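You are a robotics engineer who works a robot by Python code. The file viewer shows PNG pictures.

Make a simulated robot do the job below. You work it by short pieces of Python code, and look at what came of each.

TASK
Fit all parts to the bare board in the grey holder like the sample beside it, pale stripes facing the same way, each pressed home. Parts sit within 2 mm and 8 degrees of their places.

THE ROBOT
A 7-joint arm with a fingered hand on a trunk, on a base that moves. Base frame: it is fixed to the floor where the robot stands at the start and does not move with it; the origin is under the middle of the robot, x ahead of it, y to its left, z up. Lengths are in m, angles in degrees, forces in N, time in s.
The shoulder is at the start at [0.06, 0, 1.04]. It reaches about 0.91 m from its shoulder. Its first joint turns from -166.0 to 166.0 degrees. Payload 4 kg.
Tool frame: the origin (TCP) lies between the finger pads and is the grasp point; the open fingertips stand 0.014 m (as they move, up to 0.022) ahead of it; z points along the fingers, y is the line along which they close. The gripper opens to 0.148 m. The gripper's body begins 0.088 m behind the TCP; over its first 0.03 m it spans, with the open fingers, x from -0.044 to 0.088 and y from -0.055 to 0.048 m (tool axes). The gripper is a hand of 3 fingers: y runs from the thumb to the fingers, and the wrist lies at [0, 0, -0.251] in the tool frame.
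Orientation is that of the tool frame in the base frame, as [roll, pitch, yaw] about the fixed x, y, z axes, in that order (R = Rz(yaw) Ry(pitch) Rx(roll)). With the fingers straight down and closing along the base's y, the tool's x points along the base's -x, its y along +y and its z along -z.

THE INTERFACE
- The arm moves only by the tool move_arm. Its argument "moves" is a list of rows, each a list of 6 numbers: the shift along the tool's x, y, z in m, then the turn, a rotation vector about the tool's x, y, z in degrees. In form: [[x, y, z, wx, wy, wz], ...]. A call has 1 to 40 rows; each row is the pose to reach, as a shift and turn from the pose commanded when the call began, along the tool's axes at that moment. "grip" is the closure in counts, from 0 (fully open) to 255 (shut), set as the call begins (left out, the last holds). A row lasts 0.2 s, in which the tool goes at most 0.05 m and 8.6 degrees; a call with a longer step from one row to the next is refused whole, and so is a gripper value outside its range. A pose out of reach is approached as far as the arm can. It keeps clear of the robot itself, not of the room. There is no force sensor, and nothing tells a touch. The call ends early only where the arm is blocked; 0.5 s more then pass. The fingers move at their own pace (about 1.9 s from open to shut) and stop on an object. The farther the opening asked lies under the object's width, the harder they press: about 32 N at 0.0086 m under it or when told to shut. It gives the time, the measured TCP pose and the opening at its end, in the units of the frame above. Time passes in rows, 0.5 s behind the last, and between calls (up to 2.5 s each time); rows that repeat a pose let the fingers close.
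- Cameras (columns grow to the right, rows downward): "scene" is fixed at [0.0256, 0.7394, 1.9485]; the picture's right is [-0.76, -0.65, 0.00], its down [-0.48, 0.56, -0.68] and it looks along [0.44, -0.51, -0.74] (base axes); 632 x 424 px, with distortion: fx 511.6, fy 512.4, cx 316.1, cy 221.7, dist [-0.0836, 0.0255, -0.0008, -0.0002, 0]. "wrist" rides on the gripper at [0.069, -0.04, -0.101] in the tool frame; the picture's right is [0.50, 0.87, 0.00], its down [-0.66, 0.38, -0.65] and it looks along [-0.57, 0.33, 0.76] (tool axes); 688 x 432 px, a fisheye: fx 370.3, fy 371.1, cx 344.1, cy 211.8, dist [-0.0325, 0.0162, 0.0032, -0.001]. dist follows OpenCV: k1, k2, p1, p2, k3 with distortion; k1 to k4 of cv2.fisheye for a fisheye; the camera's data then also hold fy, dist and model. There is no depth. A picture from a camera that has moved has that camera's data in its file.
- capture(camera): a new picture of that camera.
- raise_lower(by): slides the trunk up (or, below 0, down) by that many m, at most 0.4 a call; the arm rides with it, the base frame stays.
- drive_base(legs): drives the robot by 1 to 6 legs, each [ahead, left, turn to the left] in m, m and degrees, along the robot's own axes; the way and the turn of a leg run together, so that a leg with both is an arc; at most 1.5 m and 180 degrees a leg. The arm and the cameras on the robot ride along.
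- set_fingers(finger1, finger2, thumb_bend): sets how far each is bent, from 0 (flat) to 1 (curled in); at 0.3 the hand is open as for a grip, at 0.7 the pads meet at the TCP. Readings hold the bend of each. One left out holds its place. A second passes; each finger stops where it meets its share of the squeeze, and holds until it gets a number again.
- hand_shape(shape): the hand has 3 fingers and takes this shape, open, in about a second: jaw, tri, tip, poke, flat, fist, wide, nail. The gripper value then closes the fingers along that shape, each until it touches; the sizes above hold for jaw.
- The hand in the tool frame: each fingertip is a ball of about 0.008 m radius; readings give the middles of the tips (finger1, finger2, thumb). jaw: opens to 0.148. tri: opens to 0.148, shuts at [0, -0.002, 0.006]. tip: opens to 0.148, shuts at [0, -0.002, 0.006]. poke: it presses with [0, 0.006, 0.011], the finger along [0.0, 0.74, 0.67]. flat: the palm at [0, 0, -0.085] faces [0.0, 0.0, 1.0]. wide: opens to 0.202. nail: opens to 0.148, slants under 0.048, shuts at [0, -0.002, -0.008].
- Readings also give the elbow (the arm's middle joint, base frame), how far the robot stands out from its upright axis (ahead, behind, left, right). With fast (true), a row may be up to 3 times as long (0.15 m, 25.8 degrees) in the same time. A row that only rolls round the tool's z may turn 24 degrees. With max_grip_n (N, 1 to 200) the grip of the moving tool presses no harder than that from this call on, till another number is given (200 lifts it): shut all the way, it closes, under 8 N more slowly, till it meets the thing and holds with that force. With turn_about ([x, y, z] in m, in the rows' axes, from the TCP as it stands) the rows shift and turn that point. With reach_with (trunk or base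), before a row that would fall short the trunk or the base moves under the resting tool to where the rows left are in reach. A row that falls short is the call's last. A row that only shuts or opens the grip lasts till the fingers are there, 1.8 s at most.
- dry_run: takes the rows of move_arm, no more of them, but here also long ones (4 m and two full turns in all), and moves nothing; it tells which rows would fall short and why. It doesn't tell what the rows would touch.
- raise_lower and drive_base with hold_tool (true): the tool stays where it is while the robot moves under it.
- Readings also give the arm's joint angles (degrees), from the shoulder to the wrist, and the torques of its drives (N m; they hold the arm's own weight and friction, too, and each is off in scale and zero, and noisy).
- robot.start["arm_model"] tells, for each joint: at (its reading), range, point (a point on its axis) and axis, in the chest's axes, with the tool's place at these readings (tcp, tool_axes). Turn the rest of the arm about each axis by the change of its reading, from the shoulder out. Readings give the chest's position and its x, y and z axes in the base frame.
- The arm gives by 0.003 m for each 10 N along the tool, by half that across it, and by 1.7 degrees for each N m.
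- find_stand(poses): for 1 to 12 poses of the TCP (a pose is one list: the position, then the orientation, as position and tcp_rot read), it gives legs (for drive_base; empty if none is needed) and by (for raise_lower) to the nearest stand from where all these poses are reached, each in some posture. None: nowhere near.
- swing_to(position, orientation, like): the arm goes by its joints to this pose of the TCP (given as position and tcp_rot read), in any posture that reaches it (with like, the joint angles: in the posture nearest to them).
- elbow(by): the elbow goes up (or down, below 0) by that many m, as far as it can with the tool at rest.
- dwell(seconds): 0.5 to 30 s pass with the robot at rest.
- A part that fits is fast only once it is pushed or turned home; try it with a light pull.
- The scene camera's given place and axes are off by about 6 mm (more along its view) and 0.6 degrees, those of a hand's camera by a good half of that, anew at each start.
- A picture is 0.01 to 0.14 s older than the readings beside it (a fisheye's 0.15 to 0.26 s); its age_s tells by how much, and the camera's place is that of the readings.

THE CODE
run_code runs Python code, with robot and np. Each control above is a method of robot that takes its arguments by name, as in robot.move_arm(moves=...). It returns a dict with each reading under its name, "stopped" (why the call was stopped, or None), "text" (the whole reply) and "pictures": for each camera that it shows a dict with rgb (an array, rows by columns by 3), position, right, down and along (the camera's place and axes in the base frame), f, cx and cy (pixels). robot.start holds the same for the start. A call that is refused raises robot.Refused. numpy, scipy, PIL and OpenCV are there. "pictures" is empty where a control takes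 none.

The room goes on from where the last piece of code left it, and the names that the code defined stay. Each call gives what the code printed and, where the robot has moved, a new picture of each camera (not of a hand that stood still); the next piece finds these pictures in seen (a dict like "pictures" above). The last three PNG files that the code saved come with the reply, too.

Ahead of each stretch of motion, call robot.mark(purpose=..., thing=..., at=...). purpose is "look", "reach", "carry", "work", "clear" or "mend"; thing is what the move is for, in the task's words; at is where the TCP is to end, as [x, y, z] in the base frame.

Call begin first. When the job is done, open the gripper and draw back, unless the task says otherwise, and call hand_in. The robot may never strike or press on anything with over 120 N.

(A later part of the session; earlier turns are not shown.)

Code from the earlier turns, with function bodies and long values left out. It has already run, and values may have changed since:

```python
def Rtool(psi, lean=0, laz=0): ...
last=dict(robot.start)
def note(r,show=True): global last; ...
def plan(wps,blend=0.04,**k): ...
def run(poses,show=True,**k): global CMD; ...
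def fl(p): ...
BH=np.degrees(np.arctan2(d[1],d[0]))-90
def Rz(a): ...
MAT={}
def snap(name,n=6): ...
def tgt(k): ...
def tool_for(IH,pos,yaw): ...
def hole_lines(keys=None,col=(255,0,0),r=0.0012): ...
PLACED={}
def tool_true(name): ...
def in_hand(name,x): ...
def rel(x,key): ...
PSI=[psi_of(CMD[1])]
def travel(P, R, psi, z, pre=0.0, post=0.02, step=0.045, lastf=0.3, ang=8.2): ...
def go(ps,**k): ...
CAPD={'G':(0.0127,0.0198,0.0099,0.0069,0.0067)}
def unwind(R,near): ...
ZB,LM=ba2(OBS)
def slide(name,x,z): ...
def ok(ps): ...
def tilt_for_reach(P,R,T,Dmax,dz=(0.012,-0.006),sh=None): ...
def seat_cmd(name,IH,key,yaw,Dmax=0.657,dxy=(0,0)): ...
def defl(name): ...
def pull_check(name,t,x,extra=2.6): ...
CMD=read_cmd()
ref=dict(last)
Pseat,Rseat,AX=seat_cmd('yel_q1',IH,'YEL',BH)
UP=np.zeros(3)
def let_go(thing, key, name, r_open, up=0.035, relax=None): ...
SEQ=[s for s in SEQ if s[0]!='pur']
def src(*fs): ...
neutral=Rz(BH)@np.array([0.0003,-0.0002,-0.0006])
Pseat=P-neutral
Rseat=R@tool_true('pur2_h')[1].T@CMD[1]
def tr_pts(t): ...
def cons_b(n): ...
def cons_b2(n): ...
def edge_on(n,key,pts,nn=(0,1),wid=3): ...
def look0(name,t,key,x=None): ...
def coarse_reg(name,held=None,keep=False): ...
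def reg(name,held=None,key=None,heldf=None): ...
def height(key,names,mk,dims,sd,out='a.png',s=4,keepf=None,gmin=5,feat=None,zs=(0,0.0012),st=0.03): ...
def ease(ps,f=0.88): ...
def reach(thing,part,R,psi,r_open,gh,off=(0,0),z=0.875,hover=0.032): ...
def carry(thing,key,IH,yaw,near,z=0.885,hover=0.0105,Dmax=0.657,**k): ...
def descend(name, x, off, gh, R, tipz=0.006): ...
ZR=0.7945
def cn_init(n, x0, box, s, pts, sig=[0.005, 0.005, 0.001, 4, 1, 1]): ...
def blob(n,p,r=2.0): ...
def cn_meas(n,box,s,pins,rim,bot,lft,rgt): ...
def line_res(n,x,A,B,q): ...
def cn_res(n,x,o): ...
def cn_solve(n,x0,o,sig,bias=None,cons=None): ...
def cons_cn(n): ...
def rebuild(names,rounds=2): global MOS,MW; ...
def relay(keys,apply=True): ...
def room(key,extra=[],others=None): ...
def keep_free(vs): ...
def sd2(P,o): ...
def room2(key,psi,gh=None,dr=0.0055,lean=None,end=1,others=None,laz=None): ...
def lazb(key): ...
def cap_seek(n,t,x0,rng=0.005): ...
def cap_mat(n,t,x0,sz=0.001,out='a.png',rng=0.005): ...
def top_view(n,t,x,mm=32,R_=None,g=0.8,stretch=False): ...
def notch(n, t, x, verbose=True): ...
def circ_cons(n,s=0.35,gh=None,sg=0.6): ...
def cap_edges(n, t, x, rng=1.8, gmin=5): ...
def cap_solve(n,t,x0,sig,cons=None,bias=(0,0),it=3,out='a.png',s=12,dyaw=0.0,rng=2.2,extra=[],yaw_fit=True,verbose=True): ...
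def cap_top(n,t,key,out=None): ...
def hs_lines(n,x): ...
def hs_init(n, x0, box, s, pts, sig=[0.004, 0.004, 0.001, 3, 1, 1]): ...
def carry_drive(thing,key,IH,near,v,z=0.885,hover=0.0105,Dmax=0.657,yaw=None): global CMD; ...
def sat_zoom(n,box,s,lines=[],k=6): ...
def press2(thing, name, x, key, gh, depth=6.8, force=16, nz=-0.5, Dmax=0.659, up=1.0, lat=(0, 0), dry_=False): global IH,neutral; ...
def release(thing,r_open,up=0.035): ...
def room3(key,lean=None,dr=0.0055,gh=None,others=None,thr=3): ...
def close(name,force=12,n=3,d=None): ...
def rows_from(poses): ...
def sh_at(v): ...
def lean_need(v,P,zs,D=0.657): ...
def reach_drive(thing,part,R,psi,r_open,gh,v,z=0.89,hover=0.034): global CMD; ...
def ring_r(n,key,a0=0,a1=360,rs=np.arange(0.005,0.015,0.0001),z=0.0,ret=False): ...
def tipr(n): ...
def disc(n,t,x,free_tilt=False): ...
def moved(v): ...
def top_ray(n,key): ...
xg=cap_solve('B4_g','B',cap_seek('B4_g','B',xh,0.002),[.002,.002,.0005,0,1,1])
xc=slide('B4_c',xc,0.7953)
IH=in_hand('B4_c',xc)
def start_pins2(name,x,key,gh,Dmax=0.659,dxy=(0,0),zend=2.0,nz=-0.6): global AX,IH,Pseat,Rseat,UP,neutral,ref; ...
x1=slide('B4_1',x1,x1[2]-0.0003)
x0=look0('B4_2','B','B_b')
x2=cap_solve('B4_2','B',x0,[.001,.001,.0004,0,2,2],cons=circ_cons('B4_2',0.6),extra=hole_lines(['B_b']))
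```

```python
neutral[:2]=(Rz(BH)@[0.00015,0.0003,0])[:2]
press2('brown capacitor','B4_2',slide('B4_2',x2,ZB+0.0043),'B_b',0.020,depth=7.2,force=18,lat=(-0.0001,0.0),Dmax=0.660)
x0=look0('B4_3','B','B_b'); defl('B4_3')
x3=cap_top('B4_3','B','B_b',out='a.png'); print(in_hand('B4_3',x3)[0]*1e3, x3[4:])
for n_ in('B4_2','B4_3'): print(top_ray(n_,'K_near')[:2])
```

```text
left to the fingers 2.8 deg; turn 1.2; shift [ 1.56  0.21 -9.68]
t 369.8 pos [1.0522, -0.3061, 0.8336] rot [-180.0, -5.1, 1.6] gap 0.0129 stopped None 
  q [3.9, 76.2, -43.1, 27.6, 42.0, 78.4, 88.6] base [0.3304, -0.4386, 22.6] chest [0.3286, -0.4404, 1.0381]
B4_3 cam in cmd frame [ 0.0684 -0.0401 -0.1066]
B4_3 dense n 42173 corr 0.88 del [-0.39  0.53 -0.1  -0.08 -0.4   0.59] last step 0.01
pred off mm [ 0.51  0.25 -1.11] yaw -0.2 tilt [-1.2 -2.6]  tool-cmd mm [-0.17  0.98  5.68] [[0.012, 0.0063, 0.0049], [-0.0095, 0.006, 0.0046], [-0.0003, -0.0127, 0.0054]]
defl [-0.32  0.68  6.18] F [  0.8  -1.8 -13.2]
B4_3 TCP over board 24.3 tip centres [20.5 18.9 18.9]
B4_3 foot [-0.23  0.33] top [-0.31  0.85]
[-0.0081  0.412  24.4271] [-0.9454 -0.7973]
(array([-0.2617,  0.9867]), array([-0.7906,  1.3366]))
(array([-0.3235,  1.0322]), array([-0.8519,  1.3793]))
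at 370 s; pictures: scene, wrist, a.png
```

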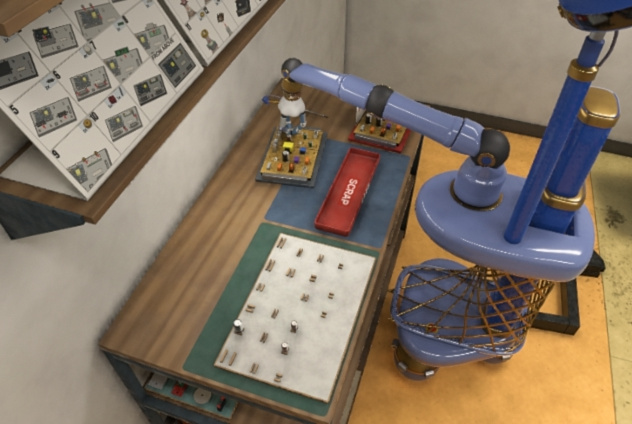

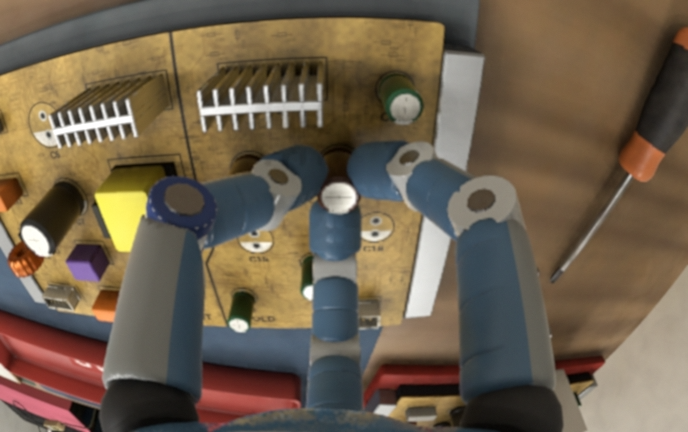

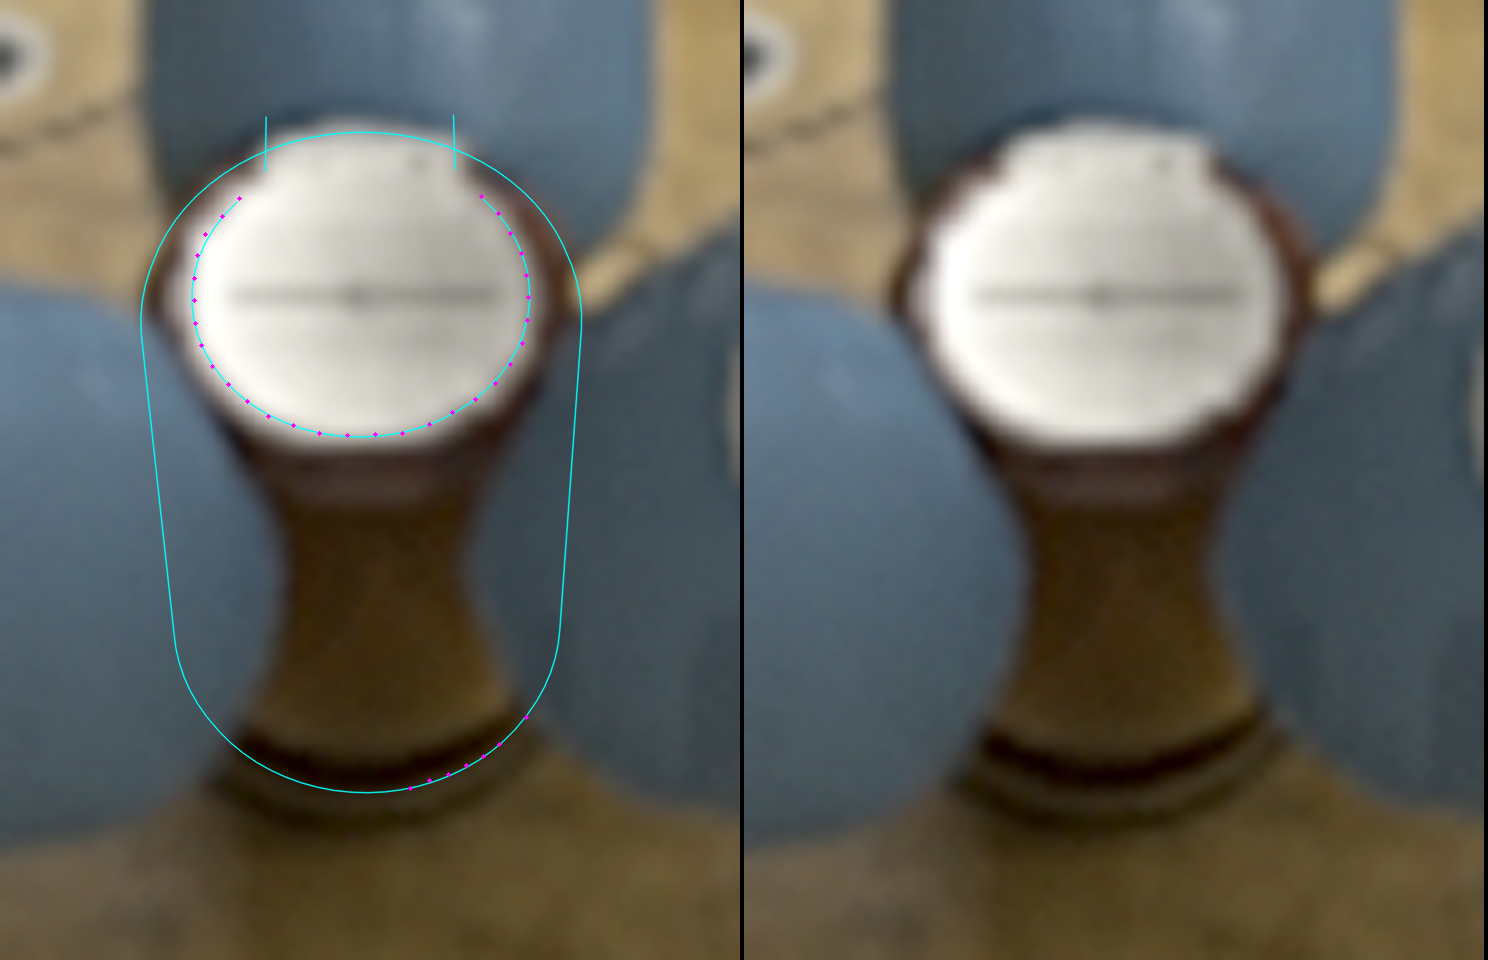

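```python
xs=np.r_[tgt('B_b'),BH,0,0]
neutral[:2]=((tool_true('B4_3')[0]-CMD[0])-Rz(BH)@[0.0002,-0.0008,0])[:2]
rose,n=pull_check('B4_3','B',xs,extra=2.3)
xu=cap_top(n,'B','B_b',out='a.png'); print(top_ray(n,'B_b')[:2], (tool_true(n)[0]-CMD[0])@Rz(BH)*1e3)
```

```text
B4_3u cam in cmd frame [ 0.0684 -0.0394 -0.1   ]
B4_3u dense n 41680 corr 0.86 del [-0.85 -0.66  0.78  1.92  0.91 -1.33] last step 0.01
rose 0.72
defl [ 0.38 -1.14 -1.58] F [ 1.1 -1.   0.5]
B4_3u TCP over board 25.1 tip centres [21.2 19.7 19.6]
B4_3u foot [-0.08 -0.02] top [0.08 0.13]
(array([0.0849, 0.1332]), array([-0.6725, -0.0272])) [ 0.0137  0.6425 -2.0806]
at 371 s; pictures: scene, wrist, a.png
```

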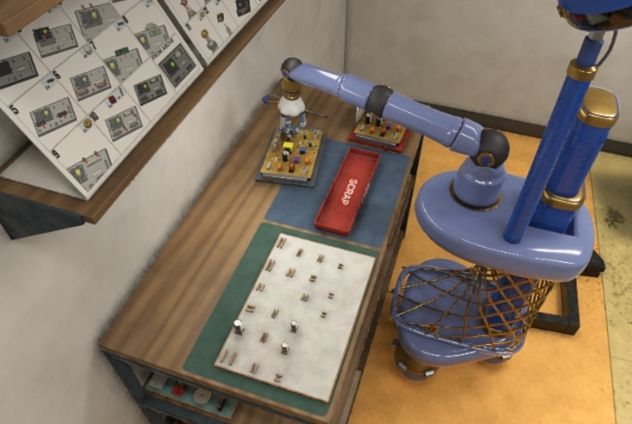

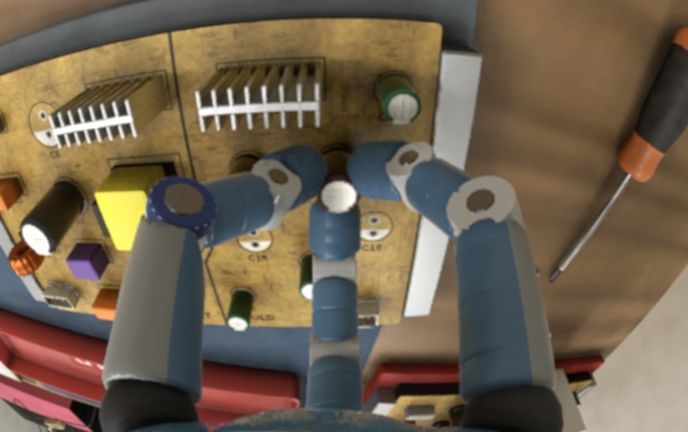

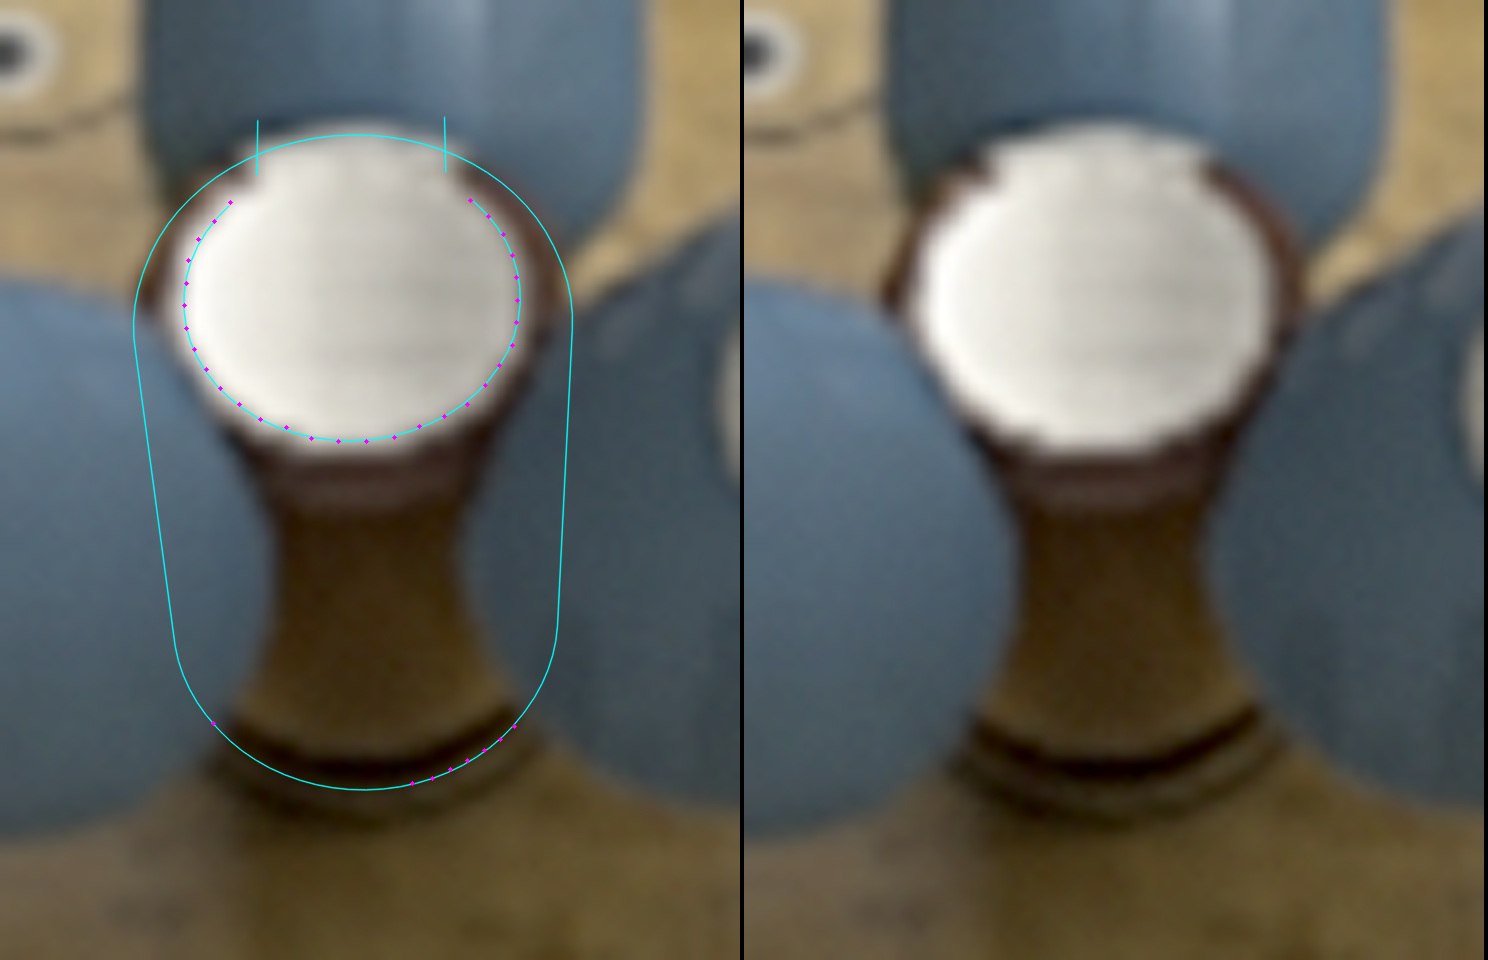

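```python
print(n, last['position'], 'B_b' in PLACED)
neutral[:2]=(tool_true(n)[0]-CMD[0])[:2]
m=let_go('brown capacitor','B_b','B4_3',0.0185,up=0.04,relax=n)
cap_top(m,'B','B_b',out='a.png')
for k in('B_b','B_a','K_near'): print(k,top_ray(m,k)[:2])
for k in('B_c','B_d'): room3(k,gh=0.0205,lean=0.5)
room3('K_far',gh=0.029,lean=3.7,thr=6)
```

```text
B4_3u [1.0514, -0.3071, 0.8334] False
t 373.1 pos [1.0539, -0.3068, 0.8729] rot [179.8, -5.9, 1.6] gap 0.0216 stopped None 
  q [3.6, 72.5, -43.3, 28.0, 40.8, 80.6, 88.8] base [0.3304, -0.4387, 22.6] chest [0.3289, -0.4396, 1.0385]
B4_r cam in cmd frame [ 0.0689 -0.0397 -0.1002]
B4_r dense n 51436 corr 0.88 del [-1.38 -1.22  1.11  1.13 -0.46  0.23] last step 0.01
B4_r foot [-0.12  0.47] top [0.01 0.13]
B_b (array([0.046 , 0.1249]), array([-0.4835, -0.0306]))
B_a (array([0.4652, 0.2278]), array([-0.4927,  0.2191]))
K_near (array([-0.2043,  0.7286]), array([-0.6004,  0.9802]))
B_c -215:3.1 -210:3.7 -205:3.2 -200:3.3 -195:3.9 -190:5.0 -185:3.1 -65:3.1 0:3.1 55:3.1
B_d -215:4.4 -210:6.2 -205:8.1 -200:10.0 -195:12.0 -190:12.2 -185:10.4 -180:8.7 -175:7.0 -170:5.4 -165:4.0 -90:4.7 -85:7.1 -80:9.5 -75:11.8 -70:11.9 -65:9.9 -60:7.7 -55:5.7 -50:3.7 30:4.7 35:7.1 40:9.5 45:11.8 50:11.9 55:9.9 60:7.7
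K_far -170:6.9 -165:7.2 -160:7.2 -155:6.6 -150:6.4 -50:7.3 -45:9.7 -40:12.1 -35:10.7 -30:8.7 -25:6.7
at 373 s; pictures: scene, wrist, a.png
```

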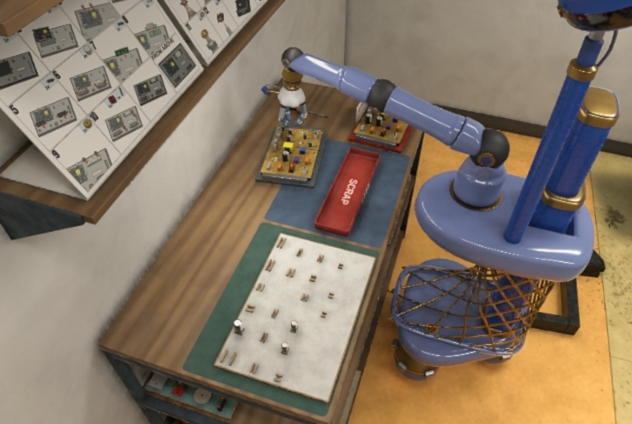

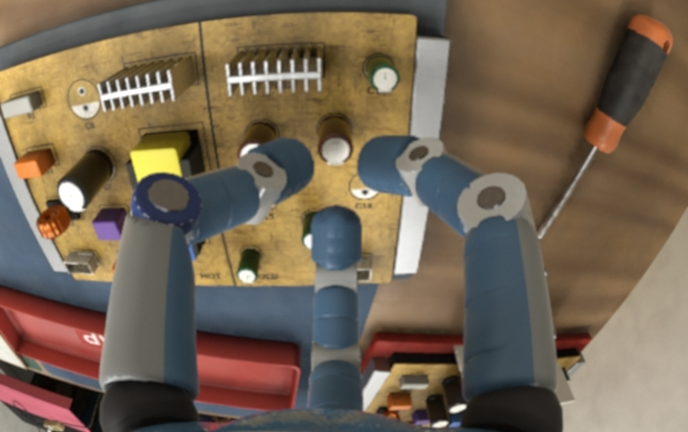

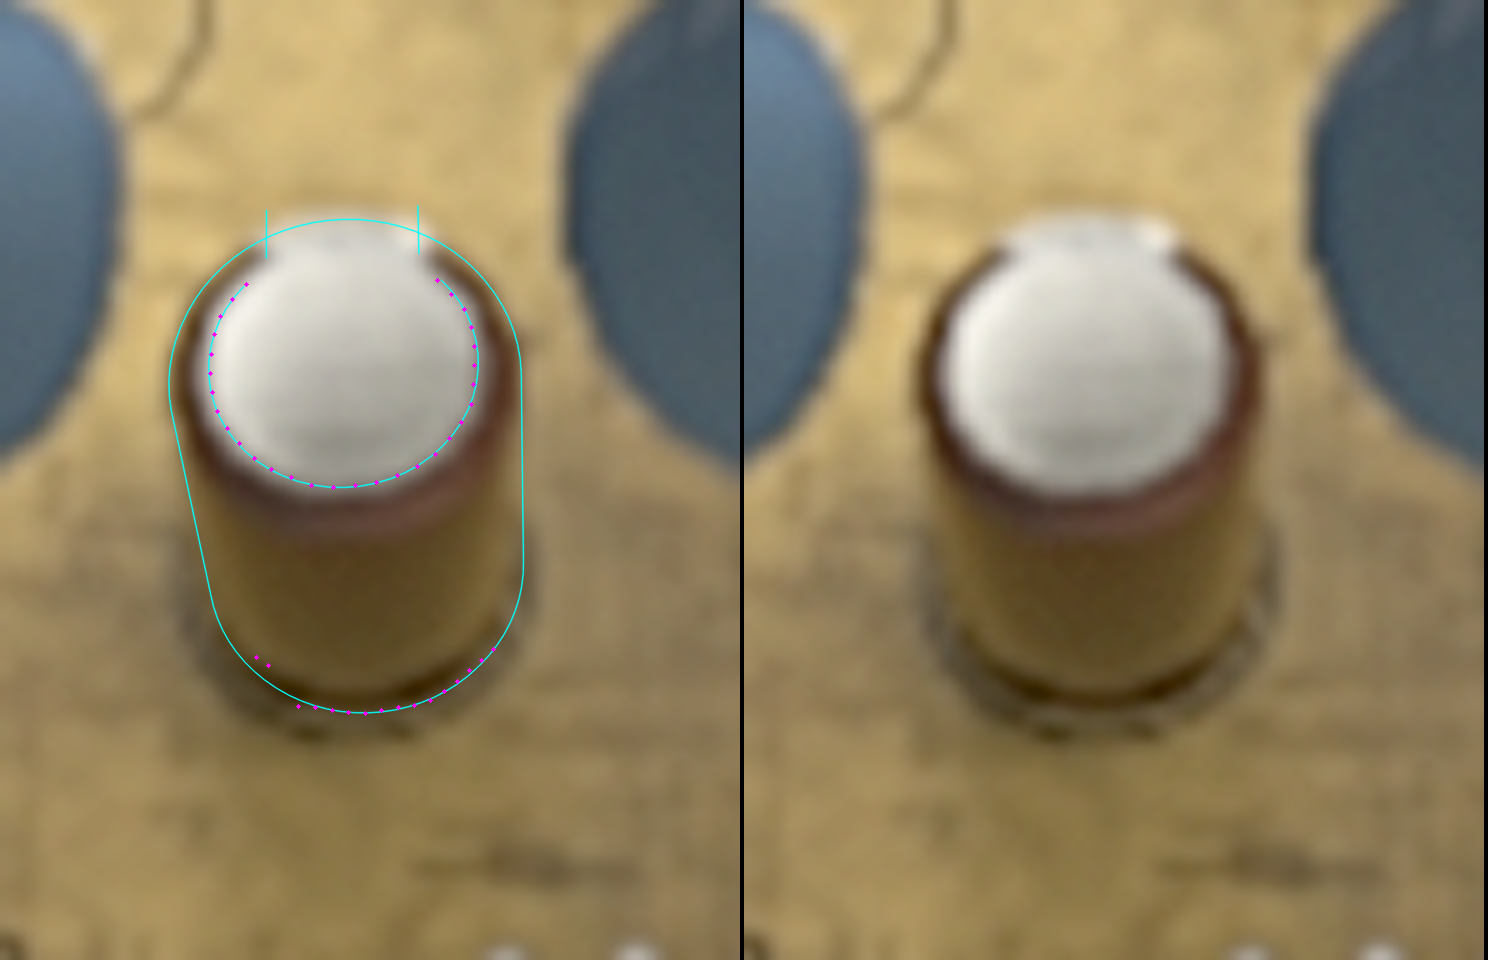

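```python
for n_ in('B4_h','B4_g'):
    for p_,t_ in(('B2','B'),('K2','K')):
        x_=cap_seek(n_,t_,np.r_[MAT[p_][:2],ZR,22,0,0],0.007); print(n_,p_,x_[:2])
print(lean_need(-0.424,tgt('B_c'),(0.828,0.848)),lean_need(-0.424,np.r_[MAT['B3'][:2],0],(0.82,0.853)))
Rb=Rz(22-BH)@Rtool(BH-195,1.5,2); psiB=unwind(Rb,-173); print(psiB,PSI)
reach_drive('brown capacitor','B2',Rb,psiB,0.022,0.0205,-0.423,z=0.885,hover=0.034)
xh=cap_solve('B2_h','B',cap_seek('B2_h','B',np.r_[MAT['B2'][:2],ZR,22,0,0],0.007),[.002,.002,1e-6,0,.3,.3])
```

```text
B4_h B2 [0.5184 0.2616]
B4_h K2 [0.6239 0.3594]
B4_g B2 [0.5166 0.2625]
B4_g K2 [0.6212 0.3591]
(np.float64(1.0), 2, np.float64(0.658)) (np.float64(0.8), 76, np.float64(0.657))
-172.99530370939758 [np.float64(-178.2073902662183)]
t 376.9 pos [0.5629, 0.1607, 0.8545] rot [179.5, -1.6, 6.8] gap 0.029 stopped None 
  q [-70.8, 61.1, -44.0, 60.3, 38.2, 71.3, 137.9] base [0.3304, -0.4387, 22.6] chest [0.3284, -0.4396, 1.0384]
t 378.3 pos [0.5235, 0.2607, 0.8543] rot [179.6, -1.5, 6.7] gap 0.029 stopped None 
  q [-70.7, 61.1, -43.9, 60.4, 38.2, 71.2, 137.8] base [0.2898, -0.3401, 22.9] chest [0.2859, -0.3401, 1.0382]
base uv [ 0.1325 -0.4241  1.0382] 22.68024400474331 [0.551, 0.291, 0.529, 0.322]
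cmd [0.5234 0.2604 0.8545] res 0.0004 vs CMD mm [ 2.16  1.42 -0.49] [ 0.01 -0.11 -0.24]
B2_h cam in cmd frame [ 0.0695 -0.0393 -0.101 ]
B2_h notch centre, width [[0.25, 6.45, 1.32, -0.77], [0.25, 6.75, 1.55, -1.1]]
B2_h [ 0.519   0.2596  0.7945 23.5     0.3029 -0.4683] sd [0.1 0.1 0. ] [0.3 0.2] edges (n, bias, sd) [(30, -0.05, 0.09), (19, 0.06, 0.25)] in tool [-6.7 -1.2 60.4]
tips in part [[20.2, -18.0, 54.3], [-16.3, -7.6, 54.1], [11.5, 19.4, 56.0]]
at 378 s; pictures: scene, wrist, a.png
```

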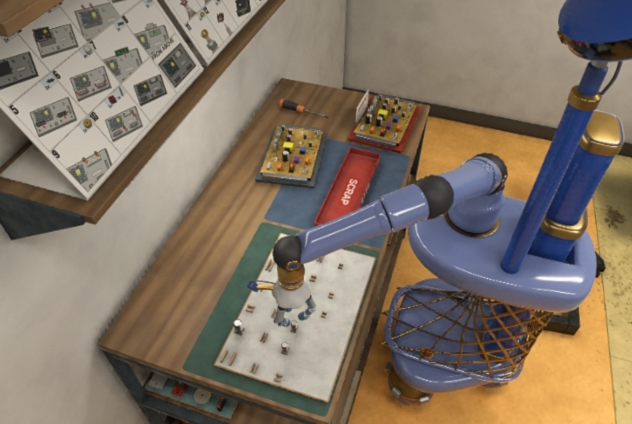

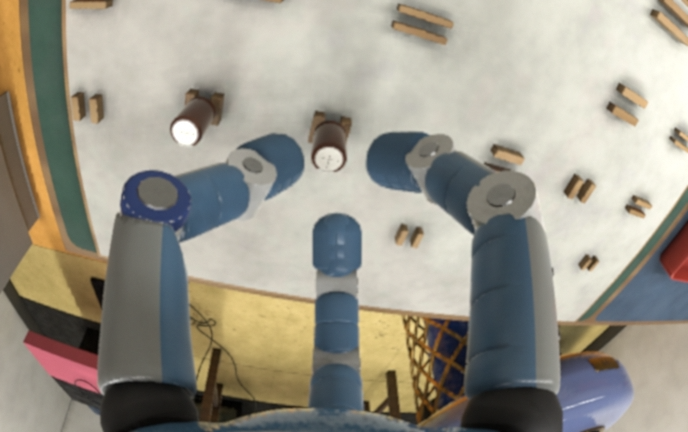

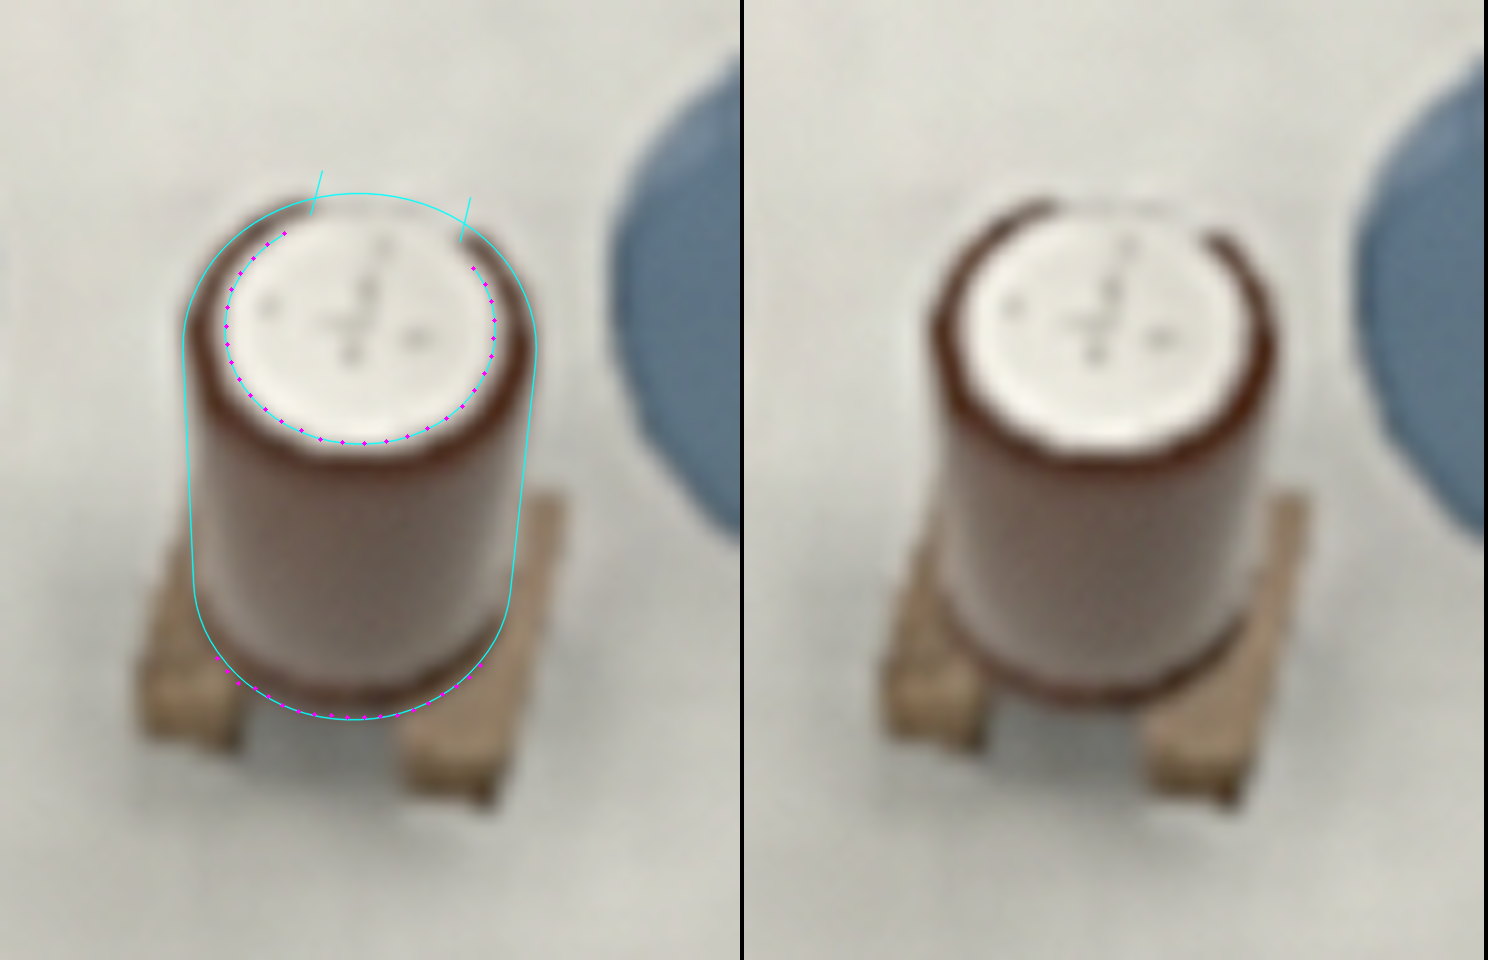

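```python
x_=cap_solve('B2_h','B',cap_seek('B2_h','B',np.r_[MAT['B3'][:2],ZR,22,0,0],0.007),[.002,.002,1e-6,0,.3,.3],out=None); print('B3',x_); xB3=x_
descend('B2_h',xh,(0,0),0.0205,Rb)
xg=cap_solve('B2_g','B',cap_seek('B2_g','B',xh,0.003),[.002,.002,.0005,0,1,1])
```

```text
B2_h notch centre, width [[-0.25, 6.45, 1.08, -1.09], [0.25, 6.75, 1.22, -1.37]]
B2_h [ 0.4937  0.321   0.7945 22.125  -0.1513 -0.1784] sd [0.08 0.11 0.  ] [0.3 0.2] edges (n, bias, sd) [(30, 0.16, 0.18), (17, 0.01, 0.33)] in tool [-24.7 -65.1  59.5]
tips in part [[20.5, -84.2, 54.1], [-16.2, -74.7, 53.7], [11.0, -47.0, 56.0]]
B3 [ 0.4937  0.321   0.7945 22.125  -0.1513 -0.1784]
correction mm [ -5.4   0.2 -34. ]
B2_g cam in cmd frame [ 0.0687 -0.0399 -0.1009]
B2_g notch centre, width [[0.0, 6.89, 1.72, -1.48], [0.0, 7.0, 1.83, -1.56]]
B2_g [ 0.5191  0.2612  0.7937 22.375   0.212   0.0535] sd [0.21 0.17 0.48] [0.2 0.2] edges (n, bias, sd) [(30, -0.05, 0.11), (19, -0.04, 0.15)] in tool [ 0.3 -1.4 27.1]
tips in part [[14.1, -16.3, 21.1], [-22.7, -6.8, 20.5], [4.4, 20.9, 22.6]]
at 379 s; pictures: scene, wrist, a.png
```

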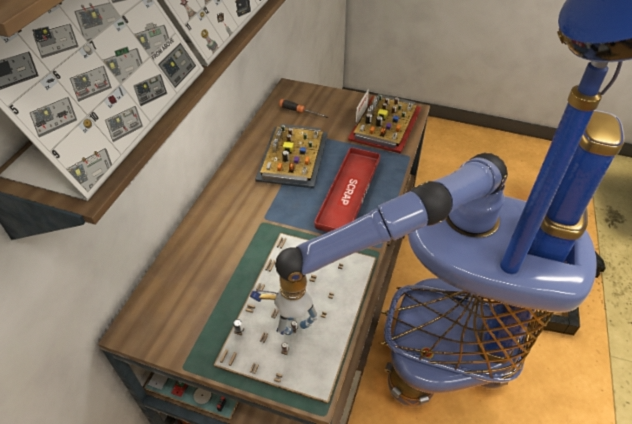

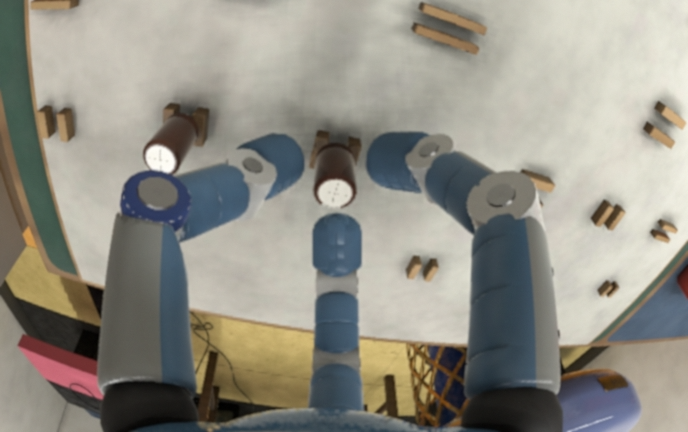

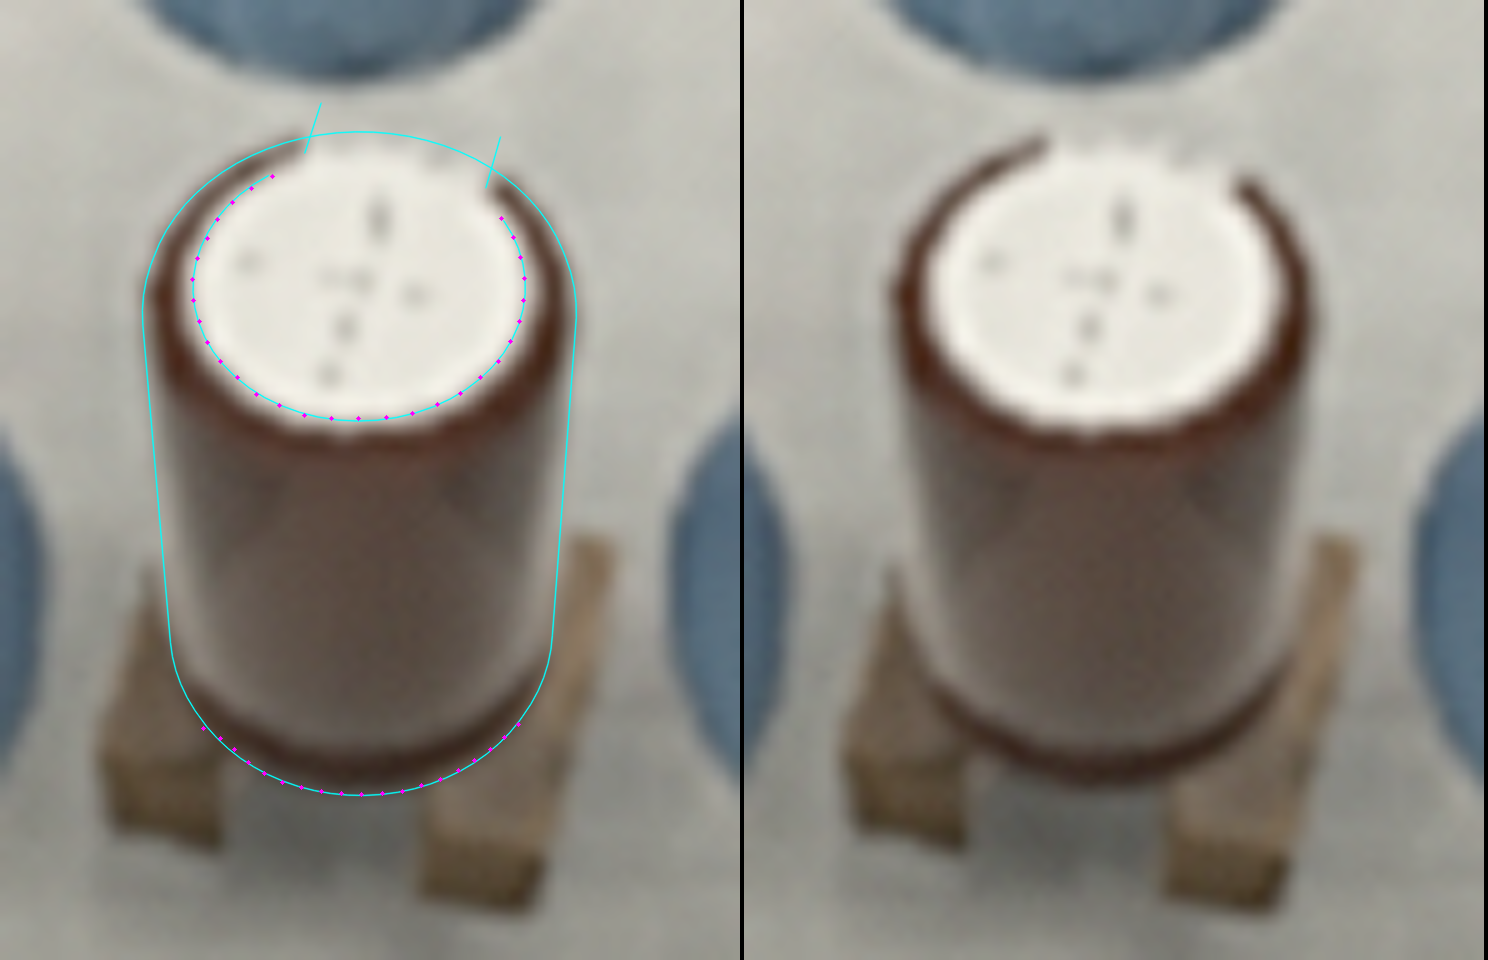

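```python
close('B2_c',force=12,n=2,d=Rz(22.4)@[0.0010,0.0006,-0.0005])
xc=cap_solve('B2_c','B',cap_seek('B2_c','B',xg,0.003),[.002,.002,.0006,0,3,3],cons=circ_cons('B2_c',0.6))
```

```text
t 380.5 pos [0.5184, 0.2611, 0.8209] rot [179.6, -1.5, 7.2] gap 0.0131 stopped None 
  q [-70.9, 63.4, -42.4, 61.7, 39.0, 67.6, 137.2] base [0.2899, -0.3402, 22.9] chest [0.2858, -0.3401, 1.0382]
B2_c cam in cmd frame [ 0.0678 -0.0392 -0.1025]
[[0.0129, 0.0073, 0.0062], [-0.0125, 0.0076, 0.0067], [0.0, -0.0162, 0.0059]]
B2_c notch centre, width [[0.0, 6.7, 1.5, -1.07], [0.0, 6.9, 1.64, -1.05]]
B2_c [ 0.5182  0.2604  0.7959 23.      0.0834  0.0724] sd [0.21 0.17 0.45] [0.3 0.3] edges (n, bias, sd) [(30, -0.0, 0.11), (18, -0.01, 0.18)] in tool [-0.7 -0.5 25.8]
tips in part [[10.5, -10.9, 20.0], [-14.0, -4.3, 18.8], [4.5, 15.2, 19.7]]
at 380 s; pictures: scene, wrist, a.png
```

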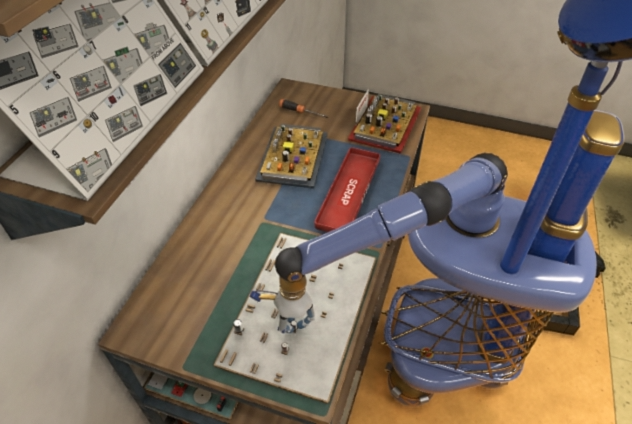

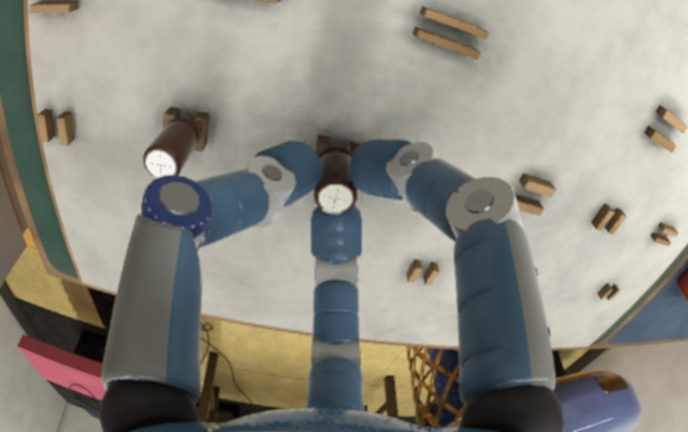

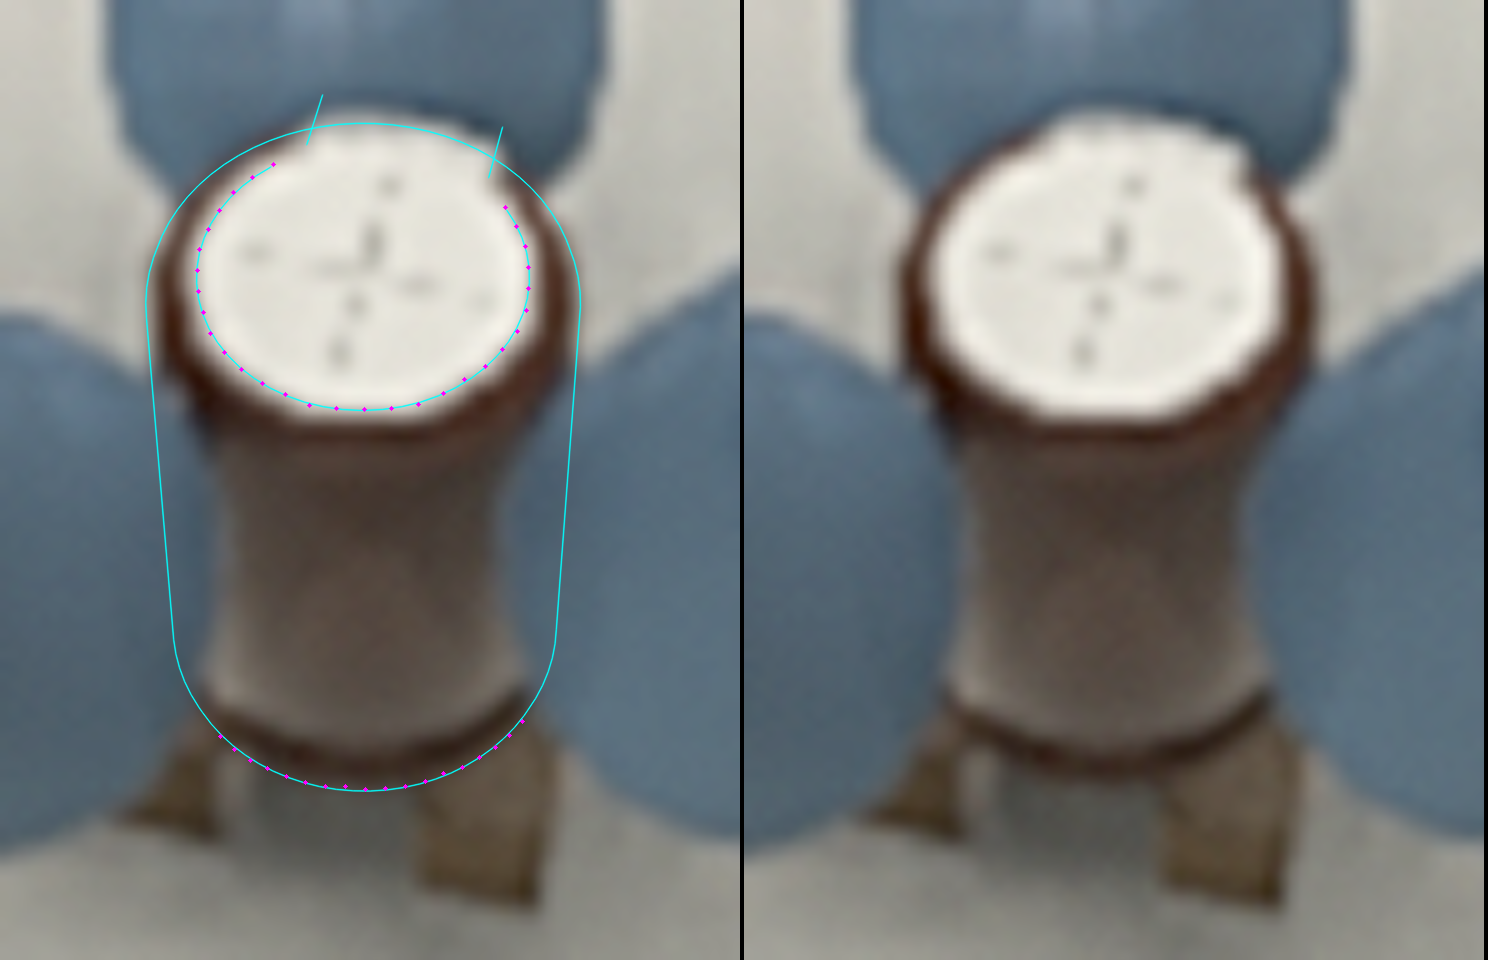

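```python
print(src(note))
w=snap('B2_c2'); print(w['read']['fingertips'],w['read'].get('opening'),w['read'].get('time'))
r=robot.capture(camera='wrist'); print(r['text'][:600])
xc=cap_solve('B2_c2','B',cap_seek('B2_c2','B',xc,0.002),[.002,.002,.0006,0,3,3])
```

```text
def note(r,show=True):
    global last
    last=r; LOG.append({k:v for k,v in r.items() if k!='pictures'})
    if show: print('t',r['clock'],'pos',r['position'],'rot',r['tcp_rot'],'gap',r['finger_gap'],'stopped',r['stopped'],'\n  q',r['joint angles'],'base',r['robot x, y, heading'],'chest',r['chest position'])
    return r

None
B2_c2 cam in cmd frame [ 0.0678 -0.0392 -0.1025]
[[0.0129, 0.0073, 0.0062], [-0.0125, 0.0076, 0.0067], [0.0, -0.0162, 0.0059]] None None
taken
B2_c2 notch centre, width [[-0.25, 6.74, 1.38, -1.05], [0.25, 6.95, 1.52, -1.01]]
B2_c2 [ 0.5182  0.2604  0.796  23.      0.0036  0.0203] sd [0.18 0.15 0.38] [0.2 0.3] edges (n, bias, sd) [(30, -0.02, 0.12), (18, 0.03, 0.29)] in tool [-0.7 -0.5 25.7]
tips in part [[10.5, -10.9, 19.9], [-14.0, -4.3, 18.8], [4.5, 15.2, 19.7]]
at 380 s; pictures: a.png
```

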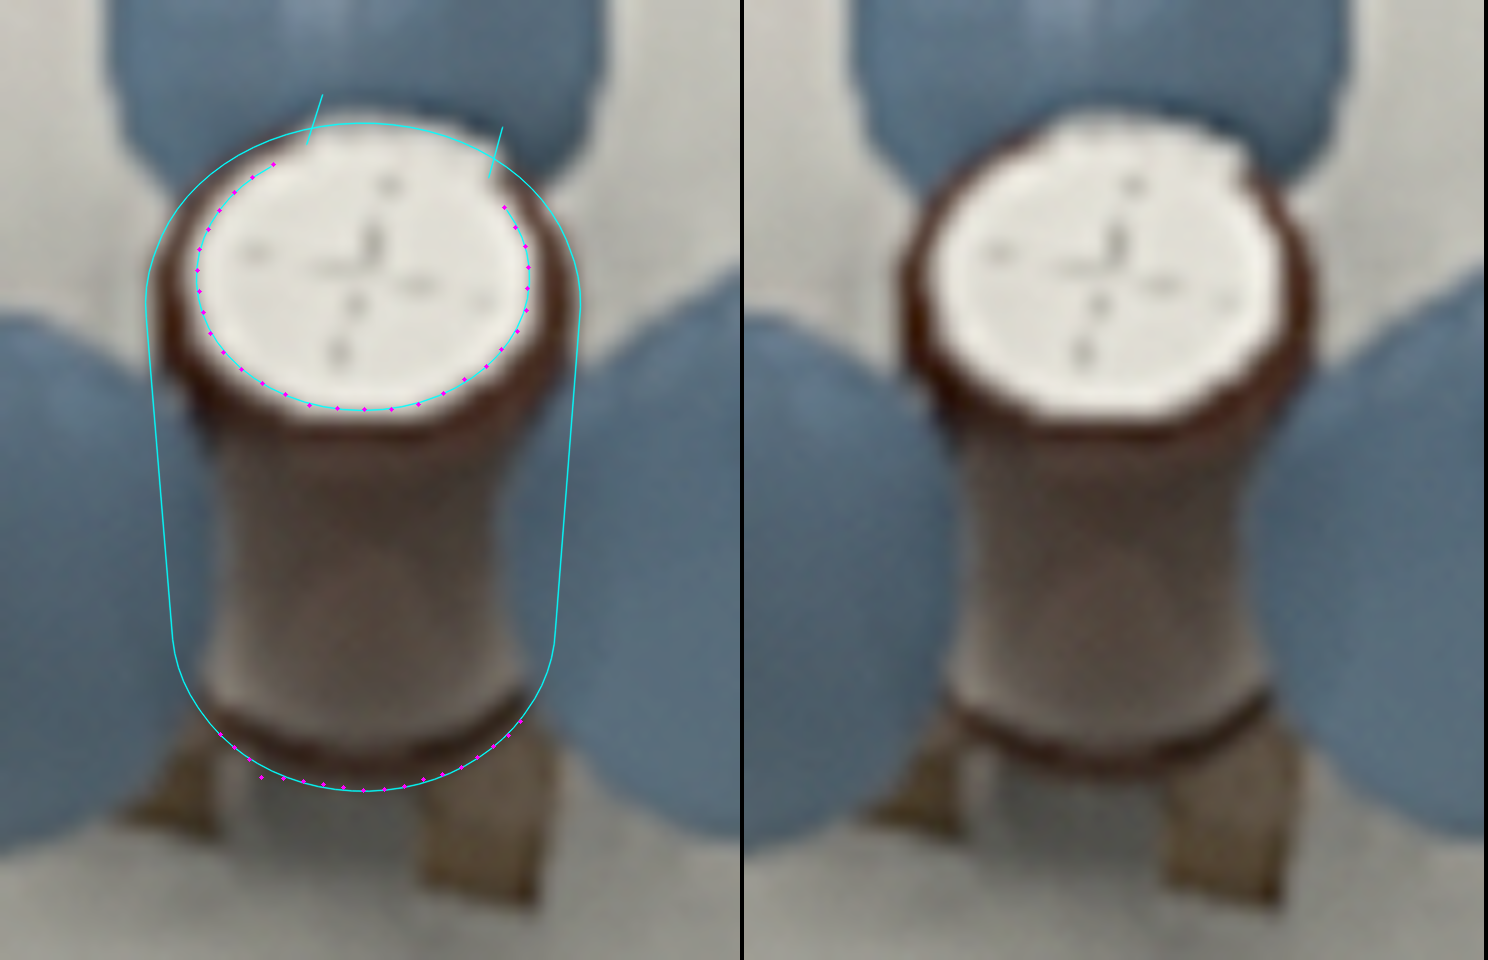

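```python
xc=slide('B2_c2',xc,0.7953); IH=in_hand('B2_c2',xc); SEQ.append(('B2','B_c')); print(IH[0]*1e3)
def carry2(thing,key,IH,near,z=0.89,hover=0.0115,Dmax=0.658,hold=1):
    T=tgt(key); P,R=tool_for(IH,T,BH); P,R,ax,a=tilt_for_reach(P,R,T,Dmax,dz=(z-P[2],0)); psi=unwind(R,near); print('tilt',a,'lean %.1f'%np.degrees(np.arccos(min(1,-R[2,2]))))
    ps=[(CMD[0].copy(),CMD[1].copy())]*hold+ease(travel(P+ax*hover,R,psi,z,pre=0.02,post=0.03,lastf=0.22)); ok(ps)
    robot.mark(purpose='carry',thing=thing,at=fl(P)); return go(ps)
carry2('brown capacitor','B_c',IH,-164,z=0.89)
x0=look0('B2_1','B','B_c')
x1=cap_solve('B2_1','B',cap_seek('B2_1','B',x0,0.0015),[.001,.001,.0005,0,2,2],cons=circ_cons('B2_1',0.6),extra=hole_lines(['B_c'])); print(rel(x1,'B_c'))
```

```text
[-1.0652 -0.2989 26.4143]
tilt 0.6000000000000001 lean 2.2
t 385.4 pos [0.9997, -0.2943, 0.846] rot [179.3, -1.9, 15.4] gap 0.0146 stopped None 
  q [10.0, 71.3, -38.7, 34.9, 37.0, 78.7, 66.1] base [0.2898, -0.3402, 22.9] chest [0.2859, -0.3402, 1.0385]
B2_1 cam in cmd frame [ 0.0686 -0.0395 -0.0995]
B2_1 dense n 34462 corr 0.84 del [ 0.13 -0.06 -0.51  0.46  1.72 -1.35] last step 0.00
pred off mm [-0.16 -0.68 10.83] yaw -0.0 tilt [-0.3 -0.4]  tool-cmd mm [ 0.01 -0.75 -0.67] [[0.0104, 0.0059, 0.0054], [-0.0114, 0.0059, 0.0057], [0.0003, -0.0135, 0.0044]]
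B2_1 notch centre, width [[0.0, 6.4, 0.38, -0.29], [0.0, 6.7, 0.52, -0.38]]
B2_1 [ 1.0006 -0.2932  0.8202 32.2743 -0.6595 -2.2051] sd [0.19 0.2  0.46] [0.3 0.3] edges (n, bias, sd) [(30, 0.13, 0.16), (18, 0.07, 0.21)] in tool [-0.2 -0.8 25.1]
tips in part [[8.1, -9.7, 19.6], [-12.8, -3.3, 19.3], [4.1, 11.8, 20.8]]
off mm [ 0.8  -0.44 12.2 ] yaw 1.0 tilt [-1.7 -1.5]
at 385 s; pictures: scene, wrist, a.png
```

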